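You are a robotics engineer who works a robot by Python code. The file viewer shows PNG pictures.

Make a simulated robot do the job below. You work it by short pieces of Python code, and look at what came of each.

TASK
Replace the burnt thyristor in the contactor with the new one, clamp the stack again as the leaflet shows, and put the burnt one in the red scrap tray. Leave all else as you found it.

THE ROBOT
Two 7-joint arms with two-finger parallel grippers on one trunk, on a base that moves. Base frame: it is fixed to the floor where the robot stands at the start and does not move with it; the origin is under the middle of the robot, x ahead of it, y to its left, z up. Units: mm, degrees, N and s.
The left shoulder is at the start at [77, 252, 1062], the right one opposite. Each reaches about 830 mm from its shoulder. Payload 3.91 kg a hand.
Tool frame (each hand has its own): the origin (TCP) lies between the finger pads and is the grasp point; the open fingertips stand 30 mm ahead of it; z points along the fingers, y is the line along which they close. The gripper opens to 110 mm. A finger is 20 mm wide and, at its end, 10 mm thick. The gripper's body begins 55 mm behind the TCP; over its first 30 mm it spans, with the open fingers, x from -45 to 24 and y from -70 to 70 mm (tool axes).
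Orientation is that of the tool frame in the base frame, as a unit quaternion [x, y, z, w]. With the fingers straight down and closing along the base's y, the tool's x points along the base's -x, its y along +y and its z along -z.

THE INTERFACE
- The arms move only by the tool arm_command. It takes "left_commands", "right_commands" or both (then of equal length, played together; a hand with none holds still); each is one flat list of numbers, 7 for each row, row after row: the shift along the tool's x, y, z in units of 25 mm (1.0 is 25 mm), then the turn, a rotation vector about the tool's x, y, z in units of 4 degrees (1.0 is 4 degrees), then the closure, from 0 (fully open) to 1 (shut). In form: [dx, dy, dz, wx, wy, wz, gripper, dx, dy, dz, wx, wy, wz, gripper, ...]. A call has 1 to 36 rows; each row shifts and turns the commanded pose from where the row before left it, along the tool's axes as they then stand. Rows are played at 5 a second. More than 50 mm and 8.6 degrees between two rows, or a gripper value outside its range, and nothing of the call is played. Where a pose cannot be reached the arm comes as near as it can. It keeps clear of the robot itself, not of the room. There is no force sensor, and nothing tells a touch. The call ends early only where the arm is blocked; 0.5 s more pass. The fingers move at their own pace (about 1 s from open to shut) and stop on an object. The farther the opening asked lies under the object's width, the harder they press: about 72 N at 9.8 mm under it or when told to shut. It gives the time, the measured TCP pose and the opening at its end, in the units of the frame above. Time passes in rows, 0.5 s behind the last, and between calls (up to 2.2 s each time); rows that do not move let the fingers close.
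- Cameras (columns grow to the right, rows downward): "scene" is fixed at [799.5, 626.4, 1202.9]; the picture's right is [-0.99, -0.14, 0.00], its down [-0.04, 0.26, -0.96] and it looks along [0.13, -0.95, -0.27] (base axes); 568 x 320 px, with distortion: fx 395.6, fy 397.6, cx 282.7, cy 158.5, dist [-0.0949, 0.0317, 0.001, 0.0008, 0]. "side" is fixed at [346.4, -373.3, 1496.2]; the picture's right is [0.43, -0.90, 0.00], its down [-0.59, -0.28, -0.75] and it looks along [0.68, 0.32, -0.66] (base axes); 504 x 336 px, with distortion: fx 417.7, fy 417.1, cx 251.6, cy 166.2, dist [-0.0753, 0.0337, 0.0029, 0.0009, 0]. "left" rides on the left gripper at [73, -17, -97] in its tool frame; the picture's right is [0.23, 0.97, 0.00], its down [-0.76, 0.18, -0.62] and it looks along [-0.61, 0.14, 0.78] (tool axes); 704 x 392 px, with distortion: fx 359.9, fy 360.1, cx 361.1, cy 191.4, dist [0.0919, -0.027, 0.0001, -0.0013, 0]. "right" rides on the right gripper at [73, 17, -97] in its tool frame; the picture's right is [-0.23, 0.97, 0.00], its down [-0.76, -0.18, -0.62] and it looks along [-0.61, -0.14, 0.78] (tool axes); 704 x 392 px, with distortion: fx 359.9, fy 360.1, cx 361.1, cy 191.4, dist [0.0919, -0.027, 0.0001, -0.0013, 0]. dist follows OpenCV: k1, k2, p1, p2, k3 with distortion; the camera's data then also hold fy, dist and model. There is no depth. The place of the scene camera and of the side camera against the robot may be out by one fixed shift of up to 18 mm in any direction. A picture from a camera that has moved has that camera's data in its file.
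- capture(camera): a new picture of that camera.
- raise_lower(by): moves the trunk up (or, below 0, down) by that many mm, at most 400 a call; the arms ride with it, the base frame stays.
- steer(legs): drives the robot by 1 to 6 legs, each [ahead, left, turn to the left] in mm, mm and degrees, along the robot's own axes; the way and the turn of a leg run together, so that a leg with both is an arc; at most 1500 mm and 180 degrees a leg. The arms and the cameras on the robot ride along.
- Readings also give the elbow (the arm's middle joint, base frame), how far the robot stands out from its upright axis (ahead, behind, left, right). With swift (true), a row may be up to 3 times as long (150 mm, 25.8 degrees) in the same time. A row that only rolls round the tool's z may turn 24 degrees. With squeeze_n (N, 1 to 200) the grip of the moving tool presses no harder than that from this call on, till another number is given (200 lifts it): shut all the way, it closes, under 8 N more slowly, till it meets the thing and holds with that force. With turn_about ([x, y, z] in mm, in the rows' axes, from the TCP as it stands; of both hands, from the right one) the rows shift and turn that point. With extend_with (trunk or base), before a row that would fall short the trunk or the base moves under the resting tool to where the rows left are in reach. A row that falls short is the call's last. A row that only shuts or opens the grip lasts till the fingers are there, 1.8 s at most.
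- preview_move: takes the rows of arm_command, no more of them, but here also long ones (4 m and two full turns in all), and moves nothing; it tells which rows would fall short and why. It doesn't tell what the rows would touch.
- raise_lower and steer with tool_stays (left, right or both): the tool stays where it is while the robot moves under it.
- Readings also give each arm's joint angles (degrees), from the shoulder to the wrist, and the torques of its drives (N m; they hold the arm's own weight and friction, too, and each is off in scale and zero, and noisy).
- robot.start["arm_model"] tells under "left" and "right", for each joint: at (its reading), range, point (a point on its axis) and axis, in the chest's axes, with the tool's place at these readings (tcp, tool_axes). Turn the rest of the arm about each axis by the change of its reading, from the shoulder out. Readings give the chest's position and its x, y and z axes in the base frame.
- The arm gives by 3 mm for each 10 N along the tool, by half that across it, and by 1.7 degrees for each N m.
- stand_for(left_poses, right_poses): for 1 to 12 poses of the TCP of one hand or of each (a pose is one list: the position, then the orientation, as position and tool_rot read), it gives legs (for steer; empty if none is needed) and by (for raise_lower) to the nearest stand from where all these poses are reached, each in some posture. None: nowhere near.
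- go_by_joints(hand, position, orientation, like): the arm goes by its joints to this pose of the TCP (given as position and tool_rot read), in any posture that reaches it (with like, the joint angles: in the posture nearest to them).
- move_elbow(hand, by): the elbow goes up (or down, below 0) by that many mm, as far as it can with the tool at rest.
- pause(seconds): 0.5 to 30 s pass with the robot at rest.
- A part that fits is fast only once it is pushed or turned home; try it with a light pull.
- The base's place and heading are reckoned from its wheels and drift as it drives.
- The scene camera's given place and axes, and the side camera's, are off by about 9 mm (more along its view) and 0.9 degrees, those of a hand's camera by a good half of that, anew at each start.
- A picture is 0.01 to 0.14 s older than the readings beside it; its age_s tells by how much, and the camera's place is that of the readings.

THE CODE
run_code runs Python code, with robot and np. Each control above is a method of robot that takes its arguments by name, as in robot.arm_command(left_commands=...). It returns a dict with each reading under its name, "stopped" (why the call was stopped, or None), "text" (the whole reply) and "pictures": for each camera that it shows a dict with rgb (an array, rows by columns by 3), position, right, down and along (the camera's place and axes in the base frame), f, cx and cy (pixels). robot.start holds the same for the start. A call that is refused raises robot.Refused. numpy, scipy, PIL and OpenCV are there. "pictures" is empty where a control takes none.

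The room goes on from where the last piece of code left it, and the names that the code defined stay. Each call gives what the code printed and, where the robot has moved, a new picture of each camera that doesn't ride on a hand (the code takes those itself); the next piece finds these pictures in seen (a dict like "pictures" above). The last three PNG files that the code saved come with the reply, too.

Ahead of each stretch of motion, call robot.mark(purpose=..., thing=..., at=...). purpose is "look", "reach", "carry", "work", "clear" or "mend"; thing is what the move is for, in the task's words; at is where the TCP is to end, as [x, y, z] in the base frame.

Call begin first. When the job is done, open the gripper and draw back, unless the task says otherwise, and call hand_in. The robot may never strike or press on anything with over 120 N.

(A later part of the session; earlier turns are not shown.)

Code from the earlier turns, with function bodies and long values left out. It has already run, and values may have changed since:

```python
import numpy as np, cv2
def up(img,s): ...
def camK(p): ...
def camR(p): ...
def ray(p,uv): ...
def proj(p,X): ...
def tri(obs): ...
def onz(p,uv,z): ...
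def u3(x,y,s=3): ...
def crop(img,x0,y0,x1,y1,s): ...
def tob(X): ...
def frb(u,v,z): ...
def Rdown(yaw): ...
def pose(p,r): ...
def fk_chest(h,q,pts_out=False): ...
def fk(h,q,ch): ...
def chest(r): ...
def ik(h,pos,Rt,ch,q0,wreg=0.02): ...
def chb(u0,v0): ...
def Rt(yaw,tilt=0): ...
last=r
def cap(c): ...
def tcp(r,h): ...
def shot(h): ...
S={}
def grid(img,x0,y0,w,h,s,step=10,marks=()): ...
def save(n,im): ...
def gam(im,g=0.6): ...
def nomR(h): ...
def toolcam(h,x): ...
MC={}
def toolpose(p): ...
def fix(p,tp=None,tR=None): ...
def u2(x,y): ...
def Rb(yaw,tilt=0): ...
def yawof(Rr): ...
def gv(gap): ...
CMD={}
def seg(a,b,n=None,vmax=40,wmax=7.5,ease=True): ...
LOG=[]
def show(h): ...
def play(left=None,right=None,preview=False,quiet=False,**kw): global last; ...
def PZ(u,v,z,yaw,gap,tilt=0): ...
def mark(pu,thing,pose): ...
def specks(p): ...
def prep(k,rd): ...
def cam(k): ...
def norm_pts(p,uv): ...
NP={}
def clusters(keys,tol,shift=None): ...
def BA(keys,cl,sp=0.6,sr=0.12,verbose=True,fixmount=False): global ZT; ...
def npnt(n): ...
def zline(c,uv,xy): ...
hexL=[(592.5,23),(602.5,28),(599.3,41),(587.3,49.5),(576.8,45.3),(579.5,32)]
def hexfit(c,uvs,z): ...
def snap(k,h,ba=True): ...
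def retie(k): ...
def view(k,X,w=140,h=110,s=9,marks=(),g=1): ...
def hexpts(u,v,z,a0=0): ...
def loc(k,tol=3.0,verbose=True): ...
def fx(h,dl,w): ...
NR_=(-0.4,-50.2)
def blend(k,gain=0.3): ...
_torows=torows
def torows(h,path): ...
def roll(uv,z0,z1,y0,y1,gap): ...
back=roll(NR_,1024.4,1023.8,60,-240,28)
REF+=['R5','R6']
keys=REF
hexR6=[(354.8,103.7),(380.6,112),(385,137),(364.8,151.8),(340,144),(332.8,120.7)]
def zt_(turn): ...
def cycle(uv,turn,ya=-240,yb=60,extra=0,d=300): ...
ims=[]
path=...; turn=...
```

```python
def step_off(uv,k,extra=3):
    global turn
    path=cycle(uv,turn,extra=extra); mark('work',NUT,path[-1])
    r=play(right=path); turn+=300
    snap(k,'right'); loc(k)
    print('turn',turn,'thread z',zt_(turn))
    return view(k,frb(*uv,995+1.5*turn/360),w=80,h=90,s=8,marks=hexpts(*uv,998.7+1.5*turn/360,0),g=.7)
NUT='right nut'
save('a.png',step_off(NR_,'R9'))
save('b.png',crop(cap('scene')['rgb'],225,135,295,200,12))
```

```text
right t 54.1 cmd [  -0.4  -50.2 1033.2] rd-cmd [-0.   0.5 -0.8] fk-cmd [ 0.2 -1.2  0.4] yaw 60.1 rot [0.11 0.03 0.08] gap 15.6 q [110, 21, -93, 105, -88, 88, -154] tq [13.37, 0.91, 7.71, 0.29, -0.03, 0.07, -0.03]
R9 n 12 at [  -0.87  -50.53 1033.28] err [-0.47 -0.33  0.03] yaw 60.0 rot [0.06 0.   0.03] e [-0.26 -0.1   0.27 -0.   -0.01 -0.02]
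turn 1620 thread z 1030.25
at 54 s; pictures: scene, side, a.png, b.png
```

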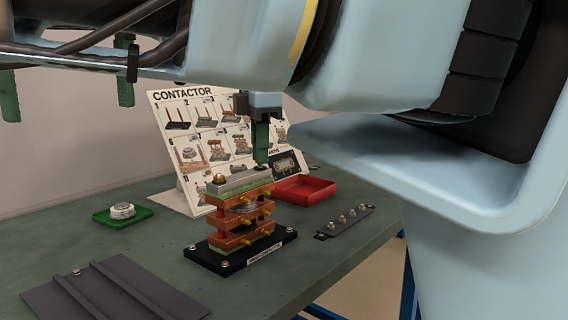

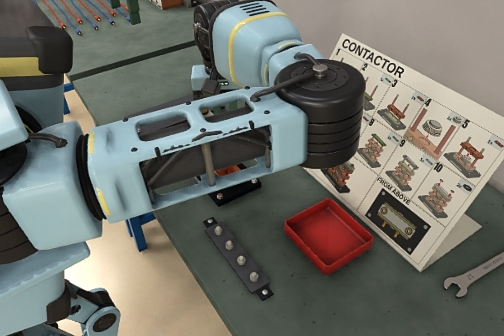

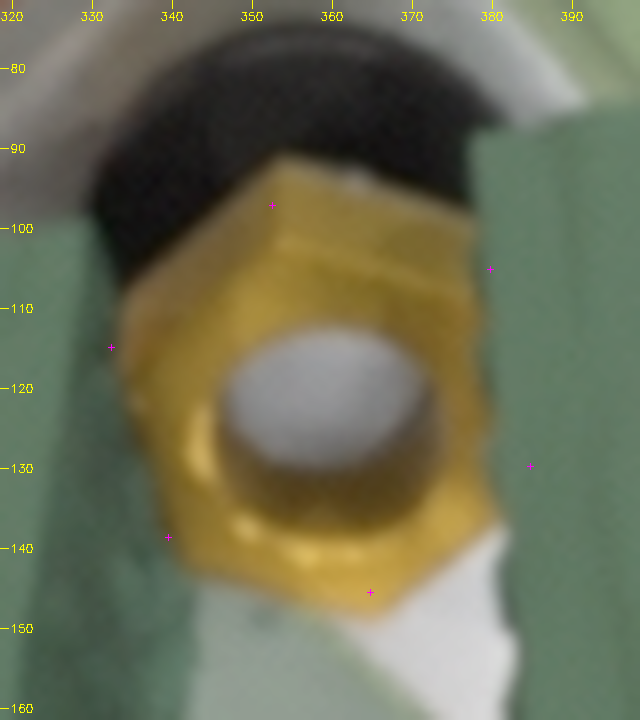

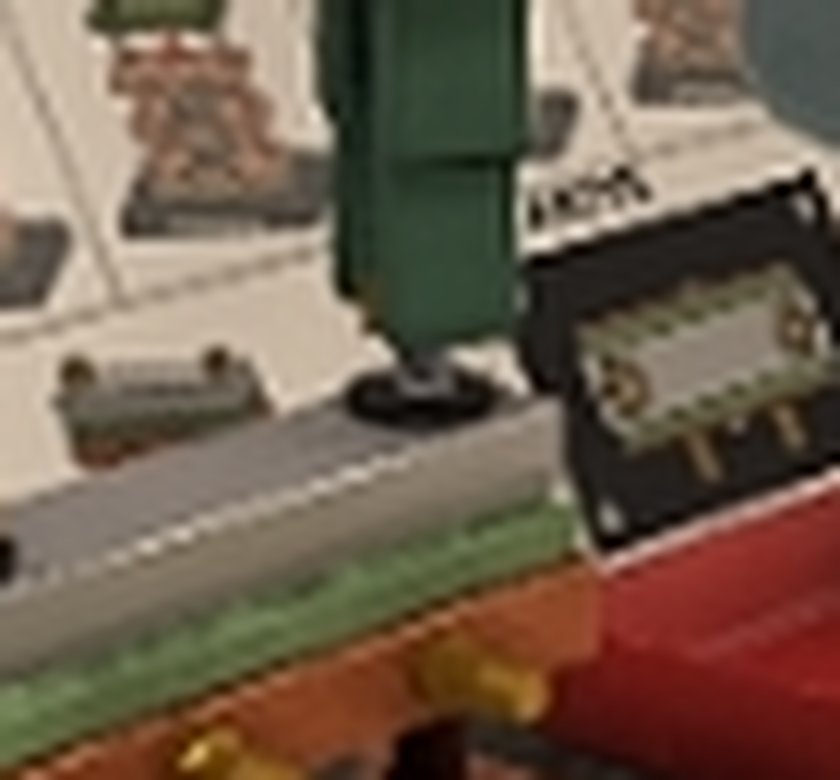

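```python
c2=cam('R2')
pinT=[(214,115.3),(212.5,157.3),(209.7,192.7),(207.8,224)]
for z in(860,865,870): print([tob(onz(c2,uv,z))[:2].round(1).tolist() for uv in pinT])
ims=[]
for k in S:
    c=cam(k); X=np.array([onz(c2,uv,865) for uv in pinT]); 
    if (((X-c['position'])@c['along'])>0).all():
        uv=proj(c,X); ok=(uv[:,0]>0)&(uv[:,0]<704)&(uv[:,1]>0)&(uv[:,1]<300); print(k,ok,uv.round().tolist())
save('a.png',grid(S['R5']['rgb'],0,0,260,200,6,marks=proj(cam('R5'),X)))
```

```text
[[-93.3, -163.5], [-92.8, -206.8], [-93.4, -250.1], [-93.3, -294.2]]
[[-91.9, -160.4], [-91.4, -202.9], [-92.0, -245.4], [-91.9, -288.7]]
[[-90.5, -157.2], [-90.0, -199.0], [-90.6, -240.7], [-90.6, -283.2]]
L0 [False False False False] [[-106.0, -294.0], [-125.0, -269.0], [-93.0, -206.0], [27.0, -79.0]]
R0 [False False False False] [[331.0, -53.0], [291.0, -44.0], [253.0, -36.0], [214.0, -28.0]]
L1 [False False False False] [[-193.0, -193.0], [-202.0, -174.0], [-160.0, -128.0], [-35.0, -38.0]]
R1 [False False False  True] [[187.0, -58.0], [142.0, -34.0], [98.0, -14.0], [56.0, 7.0]]
R2 [ True  True  True  True] [[214.0, 115.0], [213.0, 157.0], [210.0, 193.0], [208.0, 224.0]]
R3 [ True  True  True  True] [[203.0, 130.0], [202.0, 173.0], [199.0, 209.0], [198.0, 241.0]]
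R4 [ True  True  True  True] [[203.0, 130.0], [202.0, 173.0], [199.0, 209.0], [197.0, 241.0]]
R5 [ True  True  True  True] [[135.0, 29.0], [105.0, 74.0], [78.0, 111.0], [54.0, 146.0]]
R6 [False False False False] [[615.0, -164.0], [684.0, -298.0], [713.0, -371.0], [236.0, 393.0]]
R7 [False False False False] [[342.0, -397.0], [262.0, -476.0], [291.0, -89.0], [1430.0, 3580.0]]
R8_0 [False False False False] [[341.0, -395.0], [261.0, -475.0], [282.0, -124.0], [1318.0, 3221.0]]
R8_1 [False False False False] [[341.0, -388.0], [261.0, -475.0], [269.0, -181.0], [1154.0, 2706.0]]
R8_2 [False False False False] [[341.0, -390.0], [261.0, -475.0], [270.0, -177.0], [1154.0, 2715.0]]
R9 [False False False False] [[340.0, -383.0], [261.0, -473.0], [255.0, -240.0], [972.0, 2135.0]]
at 54 s; pictures: a.png
```

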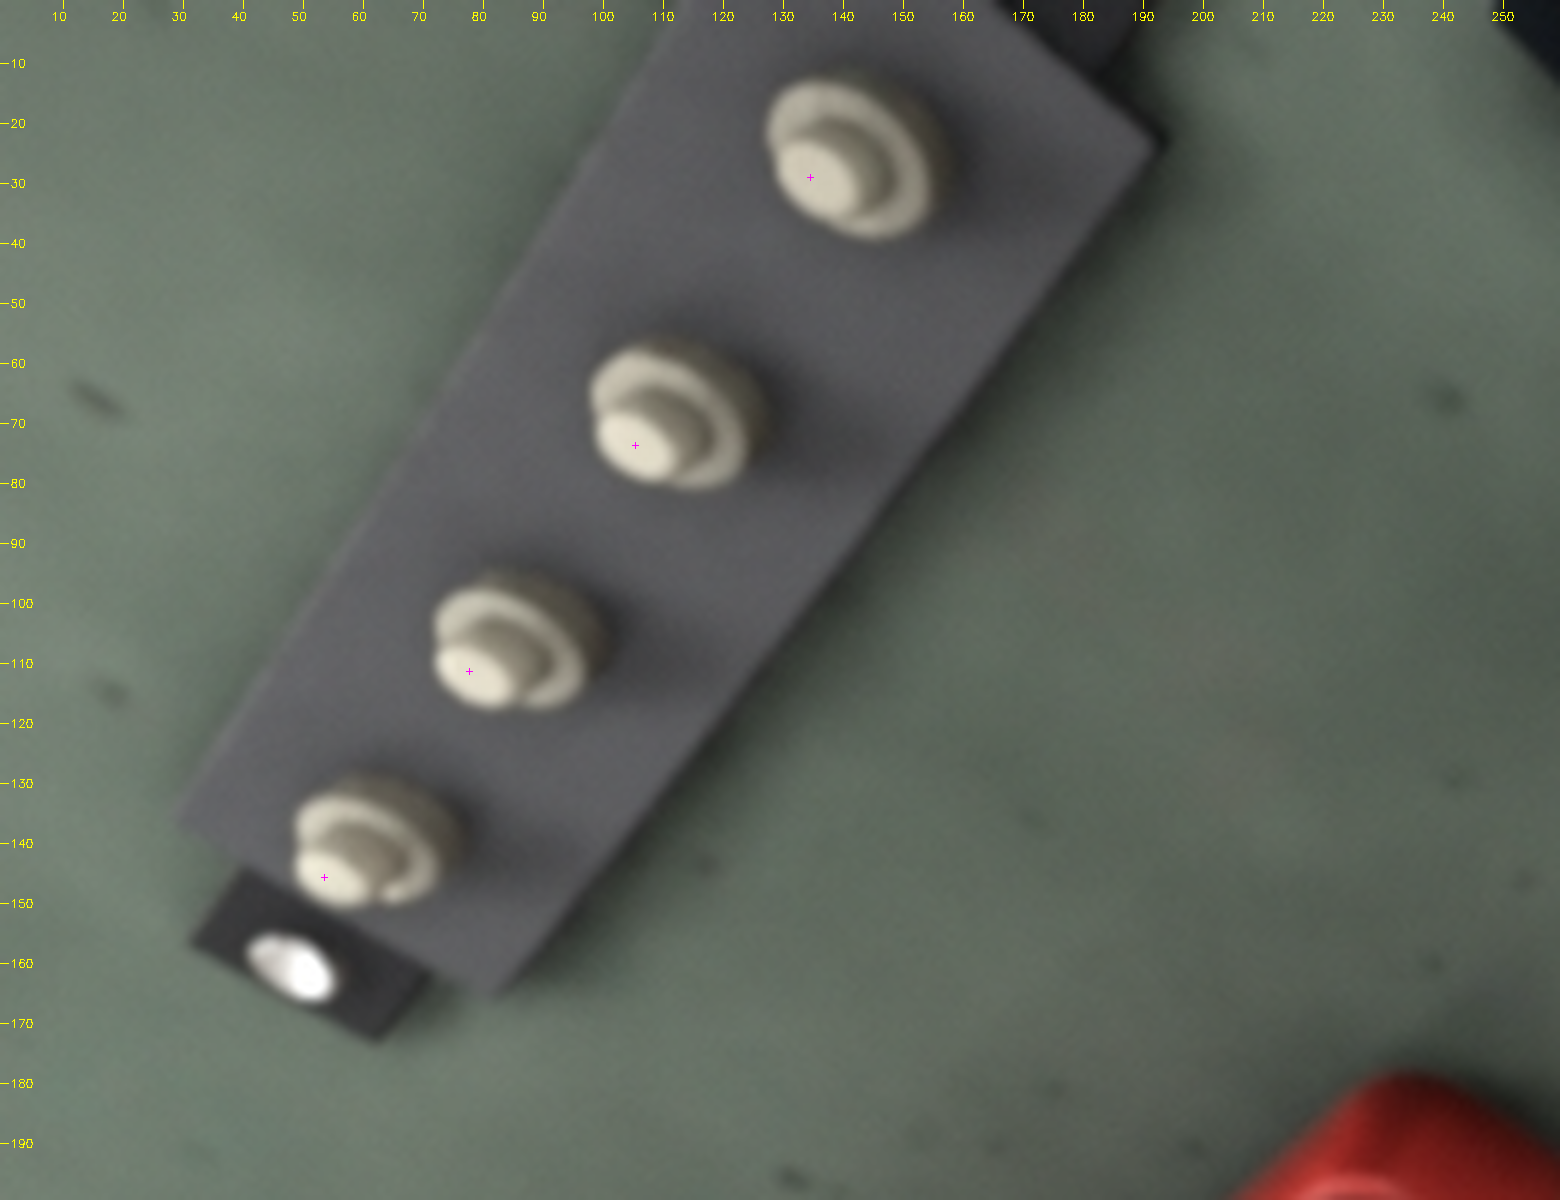

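```python
def curW(h):
    p,Rr,g=CMD[h]; b=tob(p); z=Rr.apply([0,0,1]); x=Rr.apply([1,0,0])
    return np.r_[b,YAW[h],110*(1-g),np.degrees(np.arctan2(x[2],-z[2]))]
YAW={'right':60.,'left':0.}
def flow(h,wps,smooth=1.6,v=42,w=8.2):
    """wps: [u,v,z,yaw,gap,(tilt),(speed mm/row)]"""
    cur=curW(h); W=[cur];T=[0]
    for q in wps:
        a=np.array(list(q[:5])+[q[5] if len(q)>5 else 0],float); vv=q[6] if len(q)>6 else v
        d=a-W[-1]; T.append(T[-1]+max(np.linalg.norm(d[:3])/vv,np.hypot(d[3],d[5])/w,abs(d[4])/20,0.05)); W.append(a)
    W=np.array(W);T=np.array(T); n=int(np.ceil(T[-1]+smooth)); ts=np.linspace(-smooth/2,T[-1]+smooth/2,n+1)[1:]
    out=[]
    for t in ts:
        tt=t+np.linspace(-smooth/2,smooth/2,21); out.append([np.interp(tt,T,W[:,j]).mean() for j in range(6)])
    return [PZ(*o[:4],o[4],o[5])+[o[3]] for o in out]
_play=play
def play(left=None,right=None,preview=False,**kw):
    f=lambda p: None if p is None else [q[:3] for q in p]
    r=_play(left=f(left),right=f(right),preview=preview,**kw)
    if not preview:
        for h,p in(('left',left),('right',right)):
            if p is not None:
                y=yawof(p[-1][1]); ref=p[-1][3] if len(p[-1])>3 else None
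                if ref is None:
                    ref=YAW[h]
                    for q in p: yy=yawof(q[1]); ref=yy+360*round((ref-yy)/360)
                YAW[h]=float(ref)
    return r
def pp(path):
    for q in path: print(tob(q[0]).round(1),round(yawof(q[1]),1),round(110*(1-q[2]),1))
PIN=[(-90.4,-157.2),(-90.4,-199.2),(-90.4,-241.2),(-90.4,-283.2)]
path=flow('right',[[*NR_,1052,60,0,0,12],[-20,-70,1062,45,0],[-80,-145,1030,10,0],[*PIN[0],925,0,0,0,35]])
pp(path); play(right=path,preview=True)
mark('carry','right nut',path[-1])
r=play(right=path)
snap('R10','right'); loc('R10')
save('a.png',up(S['R10']['rgb'],2))
save('b.png',view('R10',frb(*PIN[0],880),marks=[frb(*PIN[0],870),frb(*PIN[0],863)],g=.8))
```

```text
[  -0.4  -50.2 1036.7] 60.0 0.0
[  -0.8  -50.6 1046.1] 59.7 0.0
[  -5.9  -55.8 1054.3] 55.8 0.0
[ -15.8  -65.9 1059.1] 48.4 0.0
[ -27.6  -79.6 1057.6] 40.6 0.0
[ -40.8  -96.1 1050.9] 32.8 0.0
[ -54.1 -112.7 1043.8] 25.1 0.0
[ -67.4 -129.3 1036.7] 17.3 0.0
[ -78.2 -142.7 1023.2] 10.7 0.0
[ -83.4 -149.   995.5] 6.7 0.0
[ -86.7 -152.8  962.8] 3.6 0.0
[ -89.4 -156.   935. ] 1.0 0.0
[ -90.4 -157.2  925. ] -0.0 0.0
13 rows: every row is in reach
right t 57.2 cmd [ -90.4 -157.2  925. ] rd-cmd [-0.8 -0.8 -0.2] fk-cmd [-1.   0.6  0.6] yaw 0.0 rot [0.06 0.22 0.04] gap 15.6 q [100, 40, -104, 130, -105, 79, -86] tq [11.74, 0.32, 6.62, 2.99, 0.09, 0.22, -0.03]
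R10 n 16 at [ -91.04 -157.02  925.32] err [-0.64  0.18  0.32] yaw 0.1 rot [0.1  0.32 0.05] e [-0.24  0.07  0.36  0.03  0.03 -0.02]
at 57 s; pictures: scene, side, a.png, b.png
```

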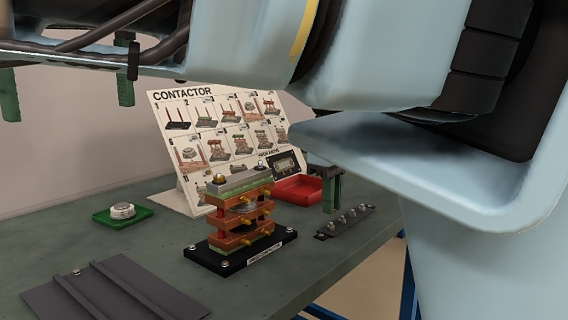

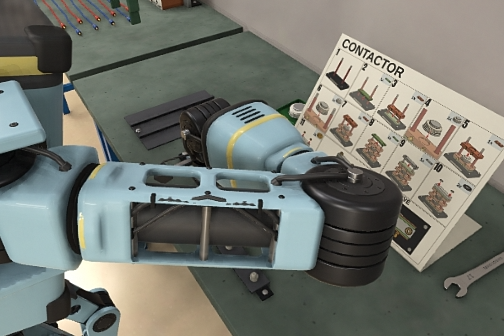

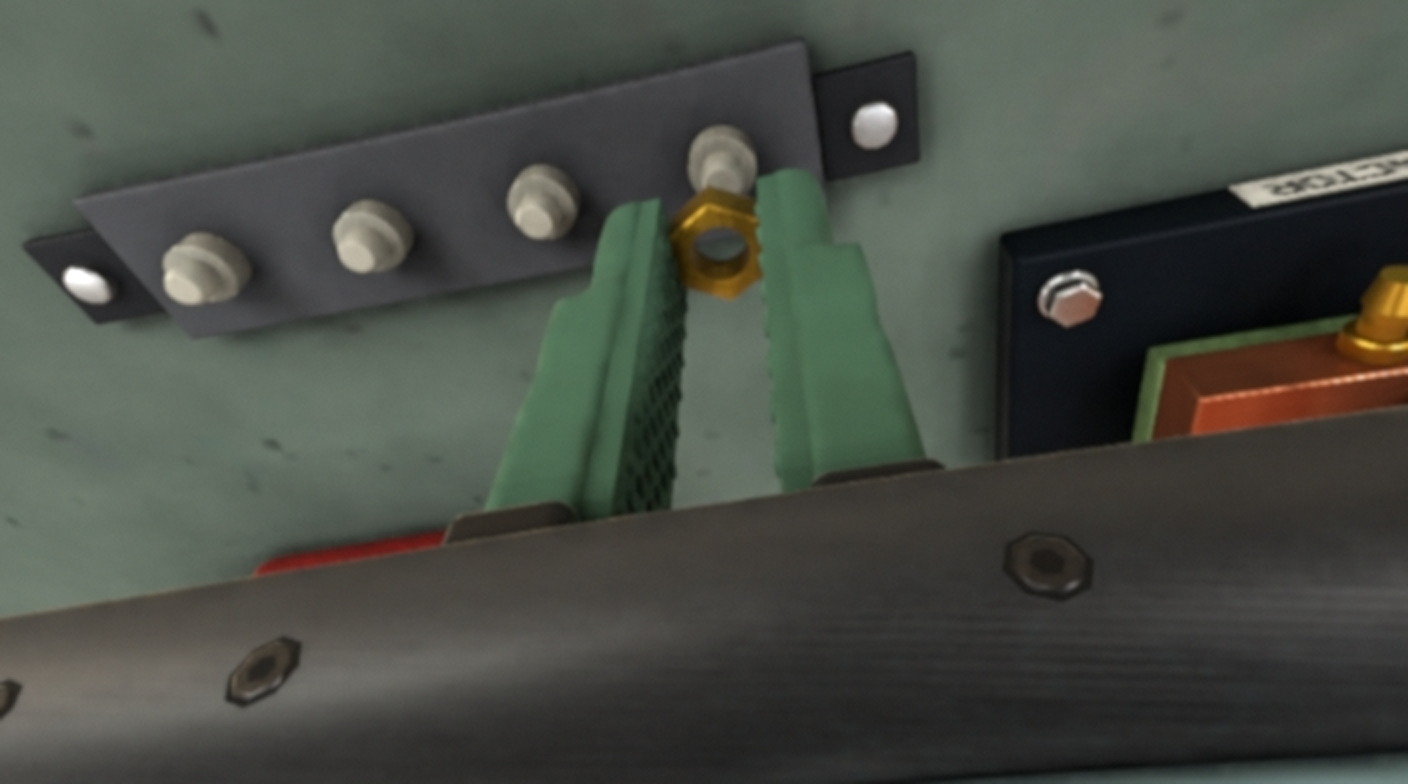

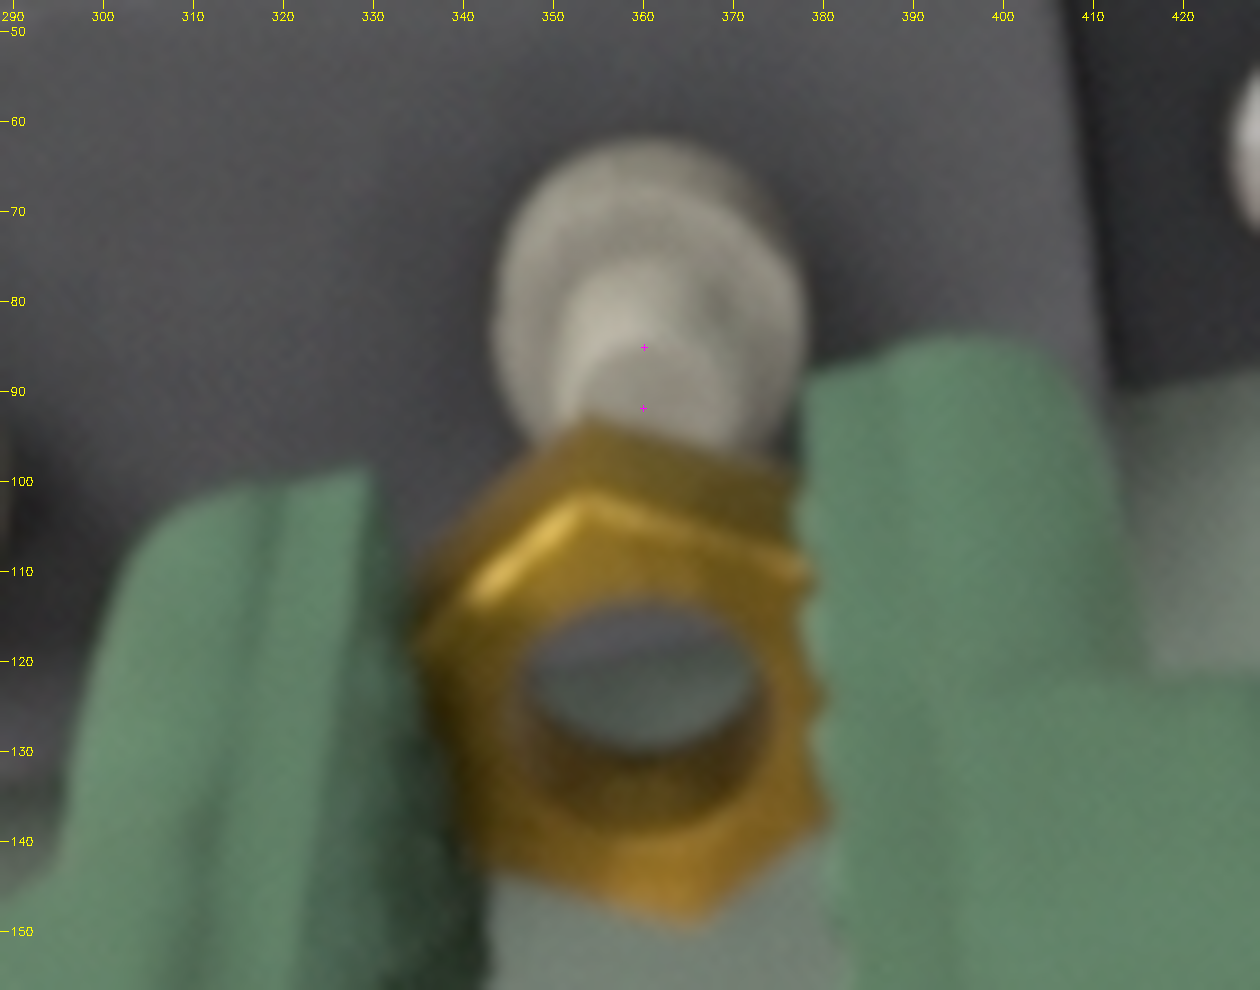

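```python
REF.append('R10')
pinT5=[(135.3,28.9),(105.3,74),(78.3,112.3),(54.5,146)]
save('a.png',grid(S['R10']['rgb'],70,70,230,90,7,marks=proj(cam('R10'),[frb(*p,z) for p in PIN for z in(870,863)])))
pinT10=[(360.3,92.8),(267.3,109.2),(177.6,126.3),(91.2,142.8)]
for i in range(4): NP['pin%d'%i]={'R2':pinT[i],'R5':pinT5[i],'R10':pinT10[i]}
BA(REF,clusters(REF,2.5))
for i in range(4): print(npnt('pin%d'%i))
c=cam('R10'); X=frb(*npnt('pin0')[0]); print('pedestal',zline(c,(360.3,83.5),X))
tc=toolcam('right',MC['right'])
for z in(23,24,25,26): print(z,proj(tc,[0,0,z]).round(1))
```

```text
n 89 speck med 0.04 named 0.29 fing 0.33 ZT 849.9+-0.6
[[  6.13   0.03  -6.06  -0.56  -0.31  -0.42]
 [-11.68  -2.46   6.61   0.49  -0.3    0.5 ]] [0.33 0.38 0.3  0.12 0.12 0.07 0.19 0.16 0.19 0.08 0.07 0.06]
R0 [-0.05 -0.14 -0.17 -0.08  0.01 -0.04]
L1 [-0.16  0.24 -0.06  0.03  0.06  0.01]
R1 [ 0.11 -0.86  0.    0.01  0.04 -0.02]
R2 [-0.16 -0.02 -0.17 -0.02 -0.06 -0.02]
R3 [ 0.03  0.4  -0.21 -0.01 -0.05  0.06]
R5 [ 0.15  0.09 -0.5  -0.04 -0.03 -0.05]
R6 [ 0.21  0.35  0.48  0.02 -0.02  0.  ]
R10 [-0.31  0.02  0.49  0.07  0.04  0.01]
(array([ -90.28490168, -156.98302986,  870.14476902]), array([0.1, 0.4, 0.3]))
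(array([ -90.36035738, -199.50500332,  868.80417341]), array([0.3, 0.4, 0.5]))
(array([ -90.67416953, -241.5650346 ,  868.79827776]), array([0.1, 0.4, 0.3]))
(array([ -90.55899889, -283.78376649,  868.7298592 ]), array([0.2, 0.2, 0.4]))
pedestal (np.float64(861.0), np.float64(0.2))
23 [[359.4 127.8]]
24 [[359.4 126.4]]
25 [[359.4 125. ]]
26 [[359.4 123.6]]
at 57 s; pictures: a.png
```

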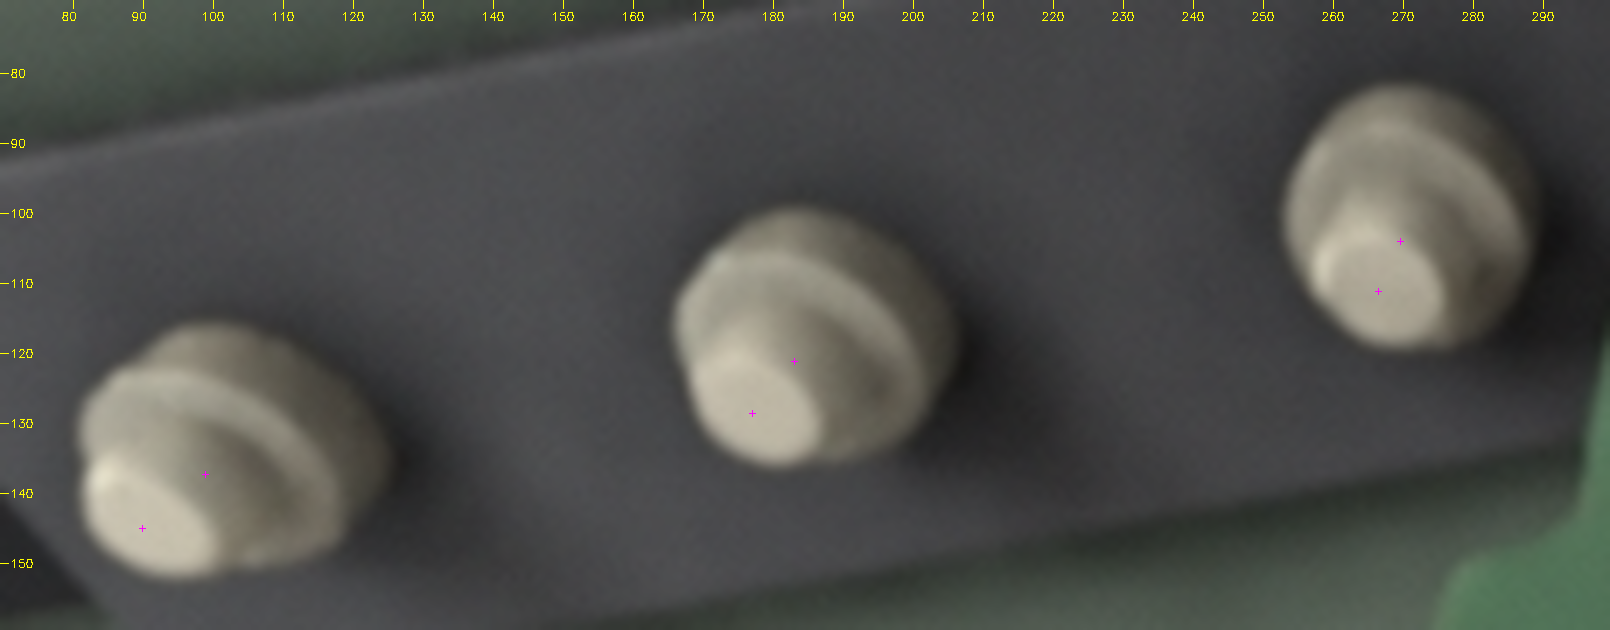

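```python
for i,uv in zip((1,2,3),[(267,111),(177.5,128.5),(91,145)]): NP['pin%d'%i]['R10']=uv
blend('R10',0.5)
path=flow('right',[[*PIN[0],906,0,0,0,12],[*PIN[0],894.6,0,0,0,5]])
mark('carry','right nut',path[-1])
r=play(right=path)
snap('R11','right'); loc('R11')
save('a.png',view('R11',frb(*PIN[0],868),marks=hexpts(*PIN[0],870),g=.8))
```

```text
right t 58.6 cmd [ -90.4 -157.2  894.6] rd-cmd [-0.   1.2  0.5] fk-cmd [0.3 0.6 0.6] yaw 0.3 rot [ 0.08 -0.14  0.26] gap 15.6 q [97, 40, -106, 128, -110, 77, -87] tq [10.42, -0.04, 6.0, 2.66, -0.01, 0.05, -0.01]
R11 n 14 at [ -90.17 -156.46  895.35] err [0.23 0.74 0.75] yaw 0.2 rot [ 0.12 -0.14  0.22] e [-0.21 -0.46  0.12  0.04 -0.01 -0.02]
at 59 s; pictures: scene, side, a.png
```

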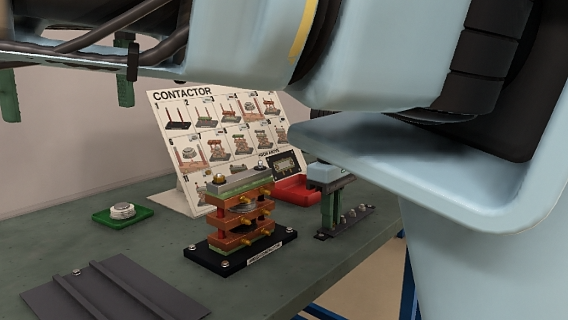

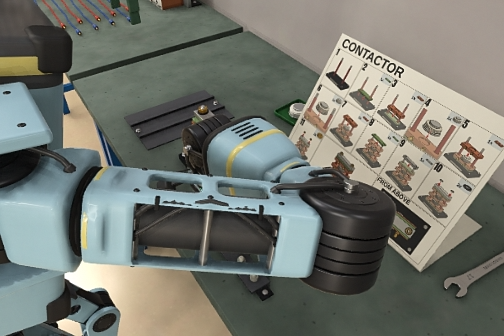

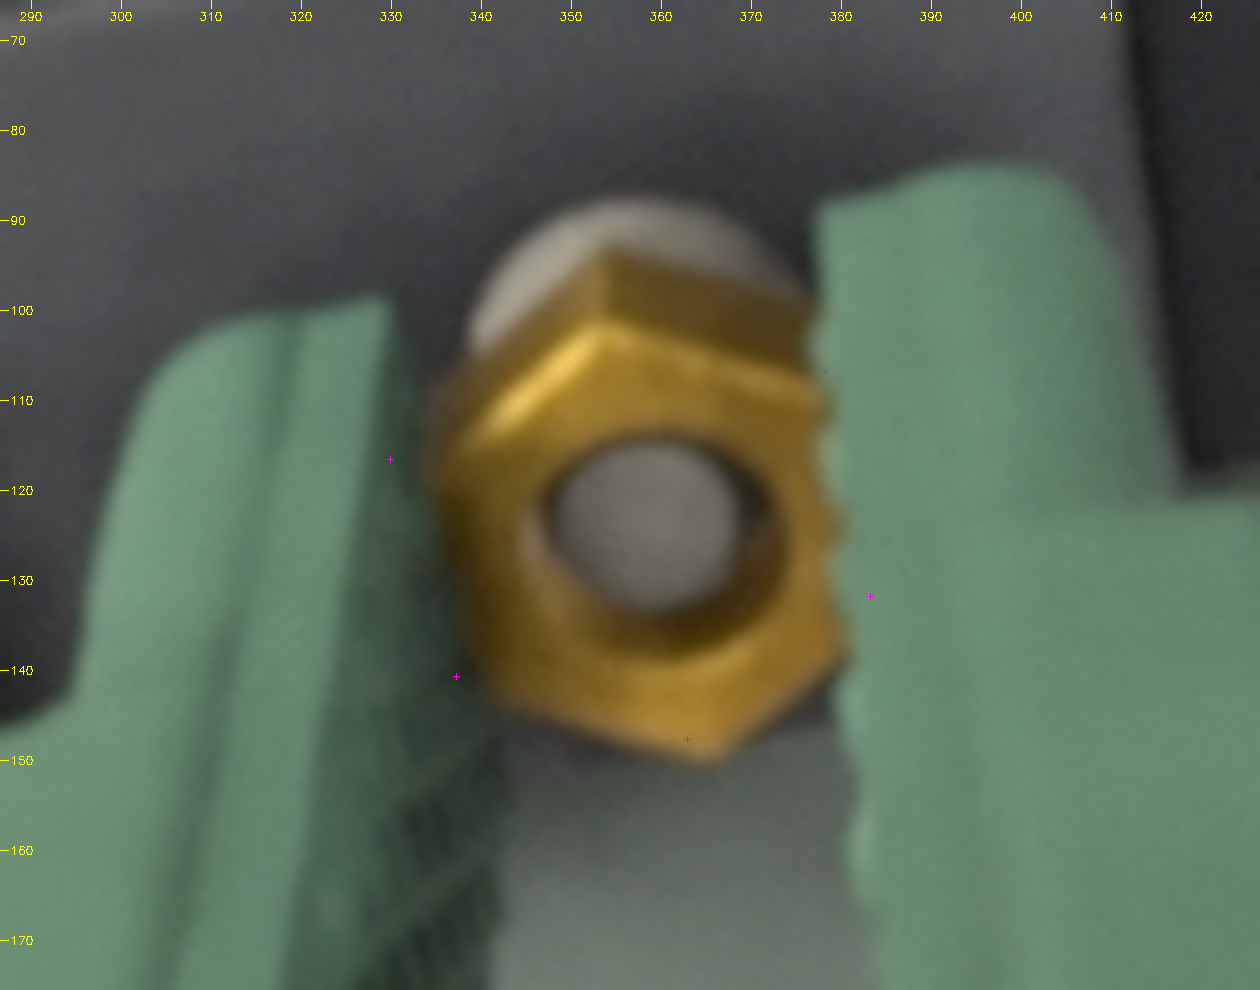

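```python
blend('R11',0.3)
print(hexfit(cam('R0'),hexL,998.7))
cur=CMD['right']
mark('clear','right nut',PZ(*PIN[0],915,0,28))
r=play(right=[[cur[0],cur[1],gv(28)]],quiet=True)
snap('R12','right')
NL_=(-0.5,50.)
path=flow('right',[[*PIN[0],915,0,28,0,15],[-80,-140,1040,-35,28],[-25,10,1075,-120,28],[*NL_,1048,-170,28]],w=8.4)
play(right=path,preview=True)
mark('reach','left nut',path[-1])
r=play(right=path)
snap('R13','right'); loc('R13')
save('a.png',view('R12',frb(*PIN[0],868),g=.8))
save('b.png',view('R13',frb(*NL_,995),marks=hexpts(*NL_,998.7)+[frb(*NL_,1003)],g=.8))
```

```text
(array([-0.54, 50.12]), array([10.7,  9.9, 10.1, 10.7, 10.2, 10.4]), np.float64(-0.3))
24 rows: every row is in reach
right t 64.4 cmd [  -0.5   50.  1048. ] rd-cmd [ 0.  -0.  -2.5] fk-cmd [ 1.8 -0.9 -1.2] yaw -170.2 rot [-0.09  0.13 -0.17] gap 27.8 q [114, 4, -95, 89, -83, 86, 77] tq [14.16, 1.82, 7.9, -0.43, 0.06, 0.15, -0.05]
R13 n 1 at [   0.75   49.89 1046.27] err [ 1.25 -0.11 -1.73] yaw -170.2 rot [-0.03  0.11 -0.16] e [ 0.04  0.03 -0.04  0.01 -0.01 -0.  ]
at 64 s; pictures: scene, side, a.png, b.png
```

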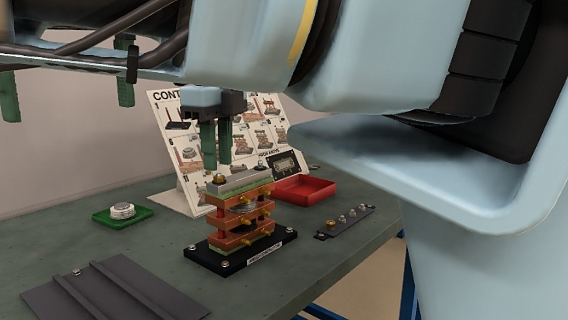

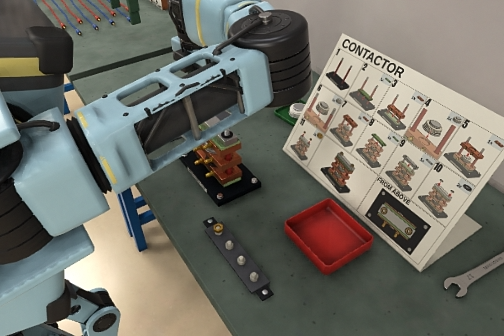

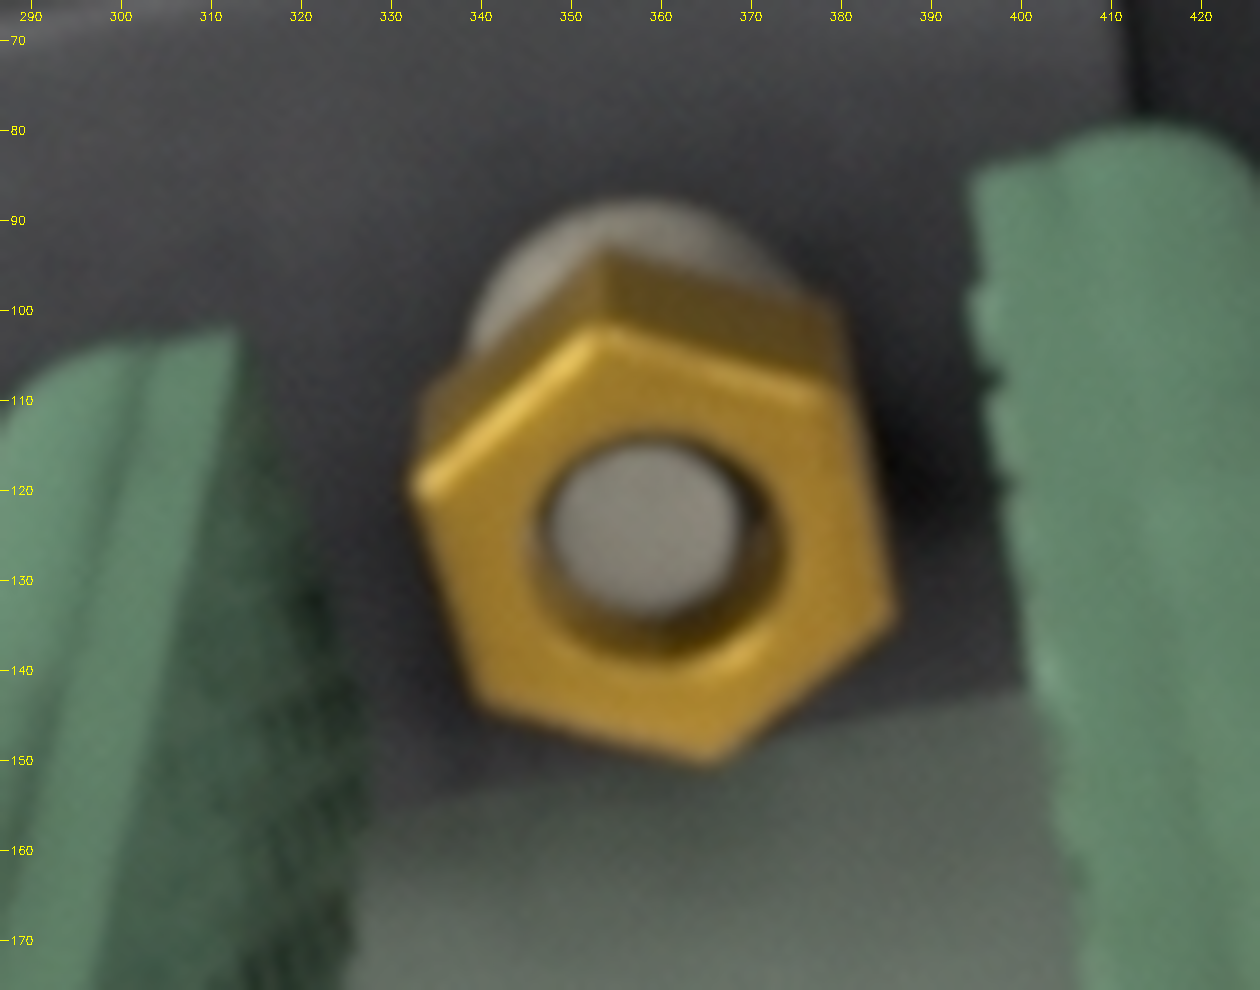

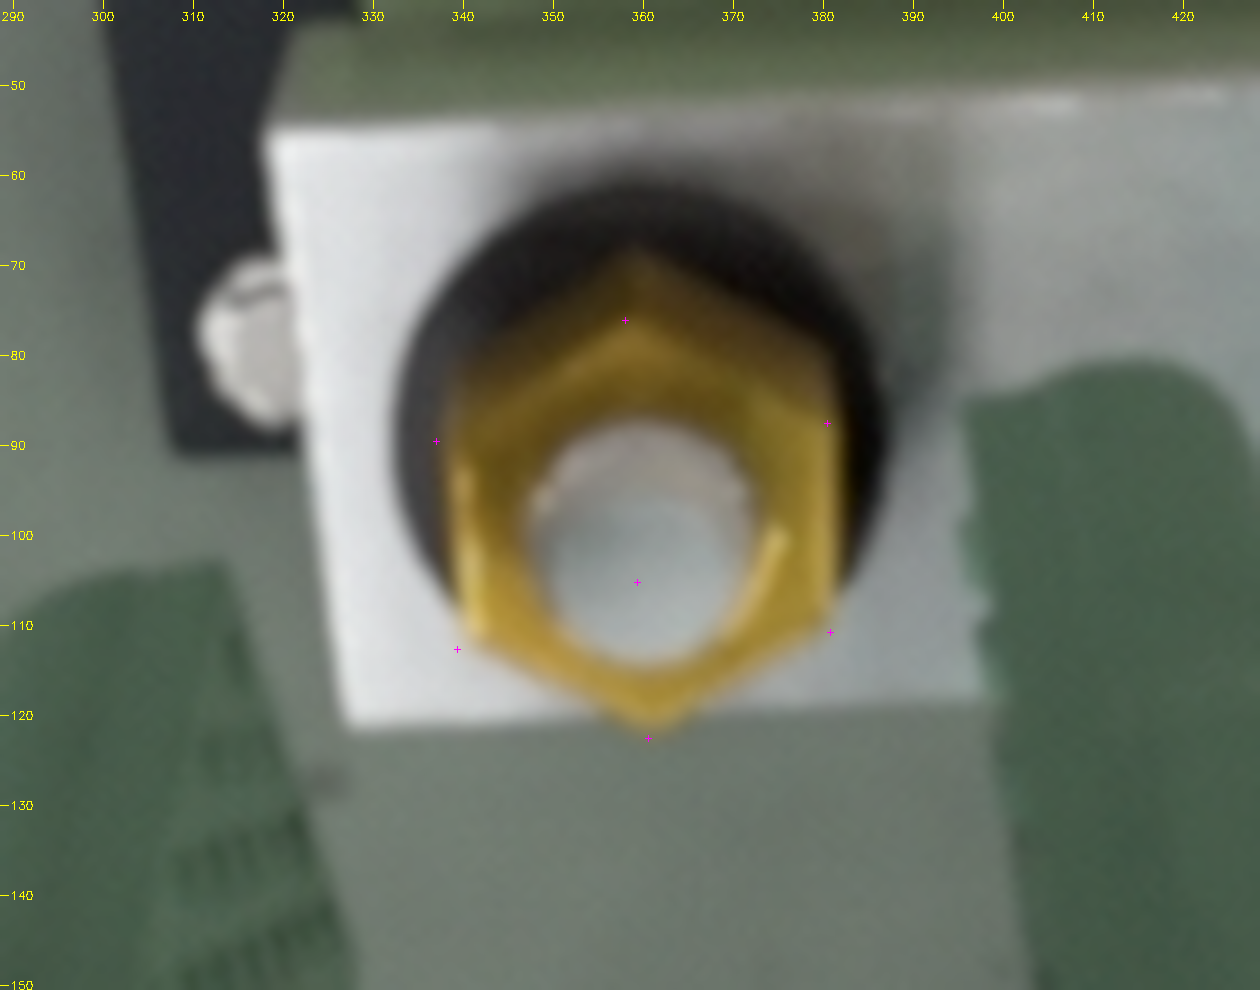

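```python
NP['barLB']['R13']=(317.8,55);NP['barLF']['R13']=(327,121.8);NP['studL']={'R0':(591.2,39.2),'R13':(360,104.5)}
REF.append('R13'); loc('R13'); print(npnt('studL'),npnt('barLB'),npnt('barLF'))
blend('R13',0.6)
NL_=(-0.4,49.8); NUT='left nut'; turn=0
path=flow('right',[[*NL_,1024,-200,28,0,8]])
path+=roll(NL_,1024,1023.9,-200,-240,28)+[PZ(*NL_,1023.9,-240,0)]
mark('reach','left nut',path[-1])
r=play(right=path)
snap('R14','right'); loc('R14')
save('a.png',view('R14',frb(*NL_,995),marks=hexpts(*NL_,998.7)+[frb(*NL_,1003)],g=.8))
```

```text
R13 n 1 at [   0.61   49.64 1046.19] err [ 1.11 -0.36 -1.81] yaw -170.2 rot [-0.03  0.1  -0.18] e [-0.2  -0.11 -0.11  0.01 -0.02 -0.01]
(array([  -0.05936905,   49.41497696, 1003.43550824]), array([0.1, 0.1])) (array([ 14.44163986,  65.59979088, 988.37101835]), array([0.2, 0.2, 0.1, 0.2])) (array([-15.19369968,  65.54845224, 988.08966965]), array([0.1, 0.1, 0.1]))
right t 67.3 cmd [  -0.4   49.8 1023.9] rd-cmd [-1.  -0.7  0.8] fk-cmd [-0.6  0.6 -0.9] yaw 119.8 rot [-0.32  0.01 -0.23] gap 15.8 q [114, 3, -100, 89, -82, 81, 147] tq [13.84, 1.94, 7.7, -0.57, 0.01, 0.09, -0.03]
R14 n 14 at [  -0.61   49.59 1023.41] err [-0.21 -0.21 -0.49] yaw 119.8 rot [-0.34  0.02 -0.24] e [ 0.24 -0.21 -0.05 -0.03 -0.03 -0.05]
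at 67 s; pictures: scene, side, a.png
```

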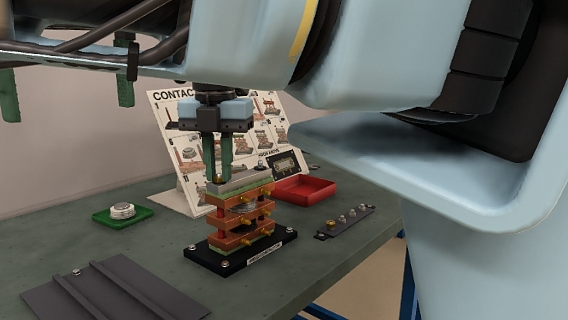

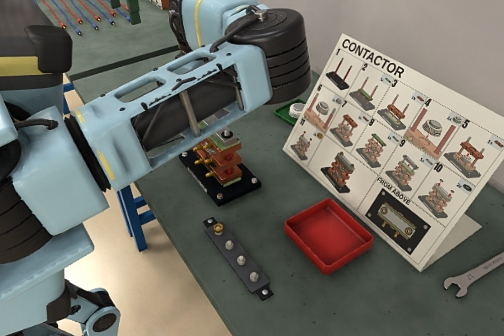

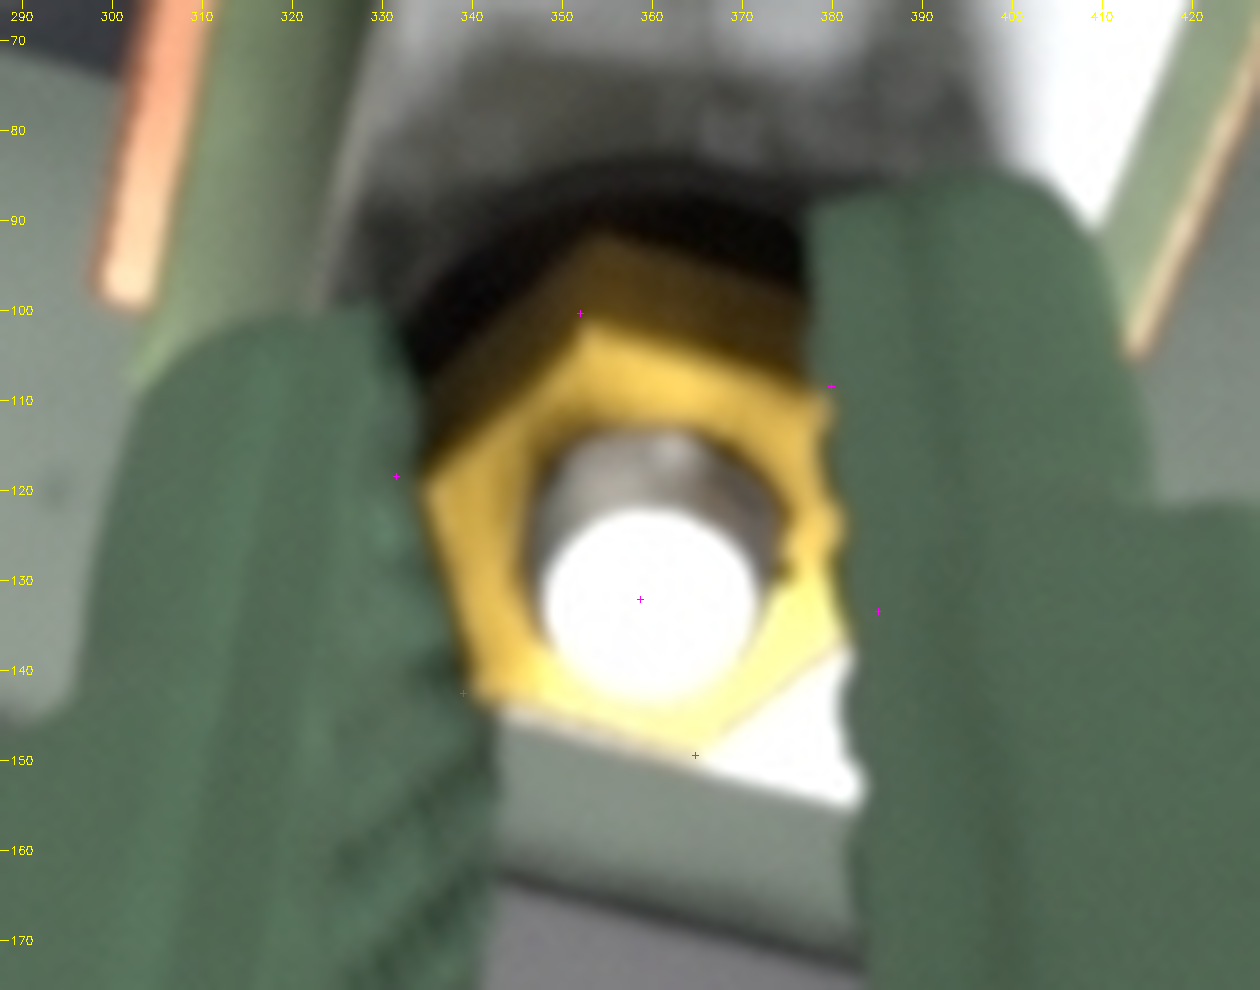

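```python
blend('R14',0.3)
path=[PZ(*NL_,zt_(0),-236,0)]+roll(NL_,zt_(0),zt_(300),-236,60,0)
mark('work','left nut',path[-1])
r=play(right=path); turn=300
snap('R15','right'); loc('R15'); blend('R15',0.3)
ims=[view('R15',frb(*NL_,995+1.5*turn/360),w=80,h=90,s=4,marks=hexpts(*NL_,998.7+1.5*turn/360,0),g=.7)]
for i in range(4):
    if r['stopped'] or not 14.5<last['right_finger_gap']<16.5: break
    path=cycle(NL_,turn,extra=3 if i==3 else 0); mark('work','left nut',path[-1])
    r=play(right=path); turn+=300
    k='R16_%d'%i; snap(k,'right'); loc(k)
    if i<3: blend(k,0.3)
    ims.append(view(k,frb(*NL_,995+1.5*turn/360),w=80,h=90,s=4,marks=hexpts(*NL_,998.7+1.5*turn/360,0),g=.7))
save('a.png',np.hstack(ims));save('b.png',view(k,frb(*NL_,995+1.5*turn/360),w=80,h=90,s=8,marks=hexpts(*NL_,998.7+1.5*turn/360,0),g=.7));print(turn)
```

```text
right t 70.7 cmd [  -0.4   49.8 1024.8] rd-cmd [-0.1  0.1  0.3] fk-cmd [-0.6  0.  -0.3] yaw 60.2 rot [0.   0.   0.22] gap 15.8 q [109, 4, -93, 89, -88, 87, -153] tq [13.5, 0.58, 7.36, -0.72, -0.27, -0.24, -0.04]
R15 n 25 at [  -0.5    49.69 1025.02] err [-0.1  -0.11  0.27] yaw 60.2 rot [-0.01  0.06  0.17] e [-0.13 -0.36  0.03 -0.01  0.02 -0.11]
right t 78.3 cmd [  -0.4   49.8 1026. ] rd-cmd [ 0.1  0.7 -0.8] fk-cmd [-0.2  0.7 -1.3] yaw 60.1 rot [-0.08 -0.14  0.11] gap 15.8 q [109, 4, -93, 90, -88, 87, -152] tq [13.72, 0.94, 8.13, -0.34, 0.01, 0.09, -0.04]
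R16_0 n 26 at [  -0.18   50.25 1024.99] err [ 0.22  0.45 -1.01] yaw 60.0 rot [-0.08 -0.17  0.03] e [-0.16 -0.41  0.17 -0.02  0.   -0.11]
right t 85.9 cmd [  -0.4   49.8 1027.2] rd-cmd [ 0.6 -0.8 -1. ] fk-cmd [-0.9  0.8 -0.9] yaw 60.0 rot [-0.08 -0.14 -0.03] gap 15.8 q [109, 4, -92, 90, -88, 88, -152] tq [13.79, 0.56, 7.97, -0.14, 0.0, 0.13, -0.02]
R16_1 n 26 at [  -0.36   49.84 1026.85] err [ 0.04  0.04 -0.4 ] yaw 59.9 rot [-0.02 -0.11 -0.1 ] e [ 0.09 -0.3   0.48 -0.01 -0.04 -0.12]
right t 93.5 cmd [  -0.4   49.8 1028.5] rd-cmd [ 0.6  0.1 -1.8] fk-cmd [-0.4  1.3 -1. ] yaw 59.9 rot [ 0.06 -0.22 -0.14] gap 15.8 q [108, 4, -92, 89, -88, 88, -152] tq [13.88, 0.57, 8.09, 0.15, 0.01, 0.07, -0.04]
R16_2 n 25 at [  -0.16   50.29 1027.73] err [ 0.24  0.49 -0.77] yaw 59.9 rot [-0.08 -0.13 -0.12] e [-0.04 -0.29  0.23 -0.04 -0.   -0.04]
right t 101.5 cmd [  -0.4   49.8 1032.8] rd-cmd [ 0.7 -0.1 -0.7] fk-cmd [-0.2 -0.3 -0.7] yaw 60.1 rot [0.17 0.28 0.08] gap 15.8 q [108, 4, -92, 89, -88, 89, -153] tq [14.6, 1.28, 8.12, -1.05, -0.43, -0.32, 0.02]
R16_3 n 28 at [  -0.32   49.68 1032.42] err [ 0.08 -0.12 -0.33] yaw 60.1 rot [0.11 0.29 0.09] e [-0.4  -0.27  0.14 -0.05  0.04 -0.04]
1500
at 102 s; pictures: scene, side, a.png, b.png
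```

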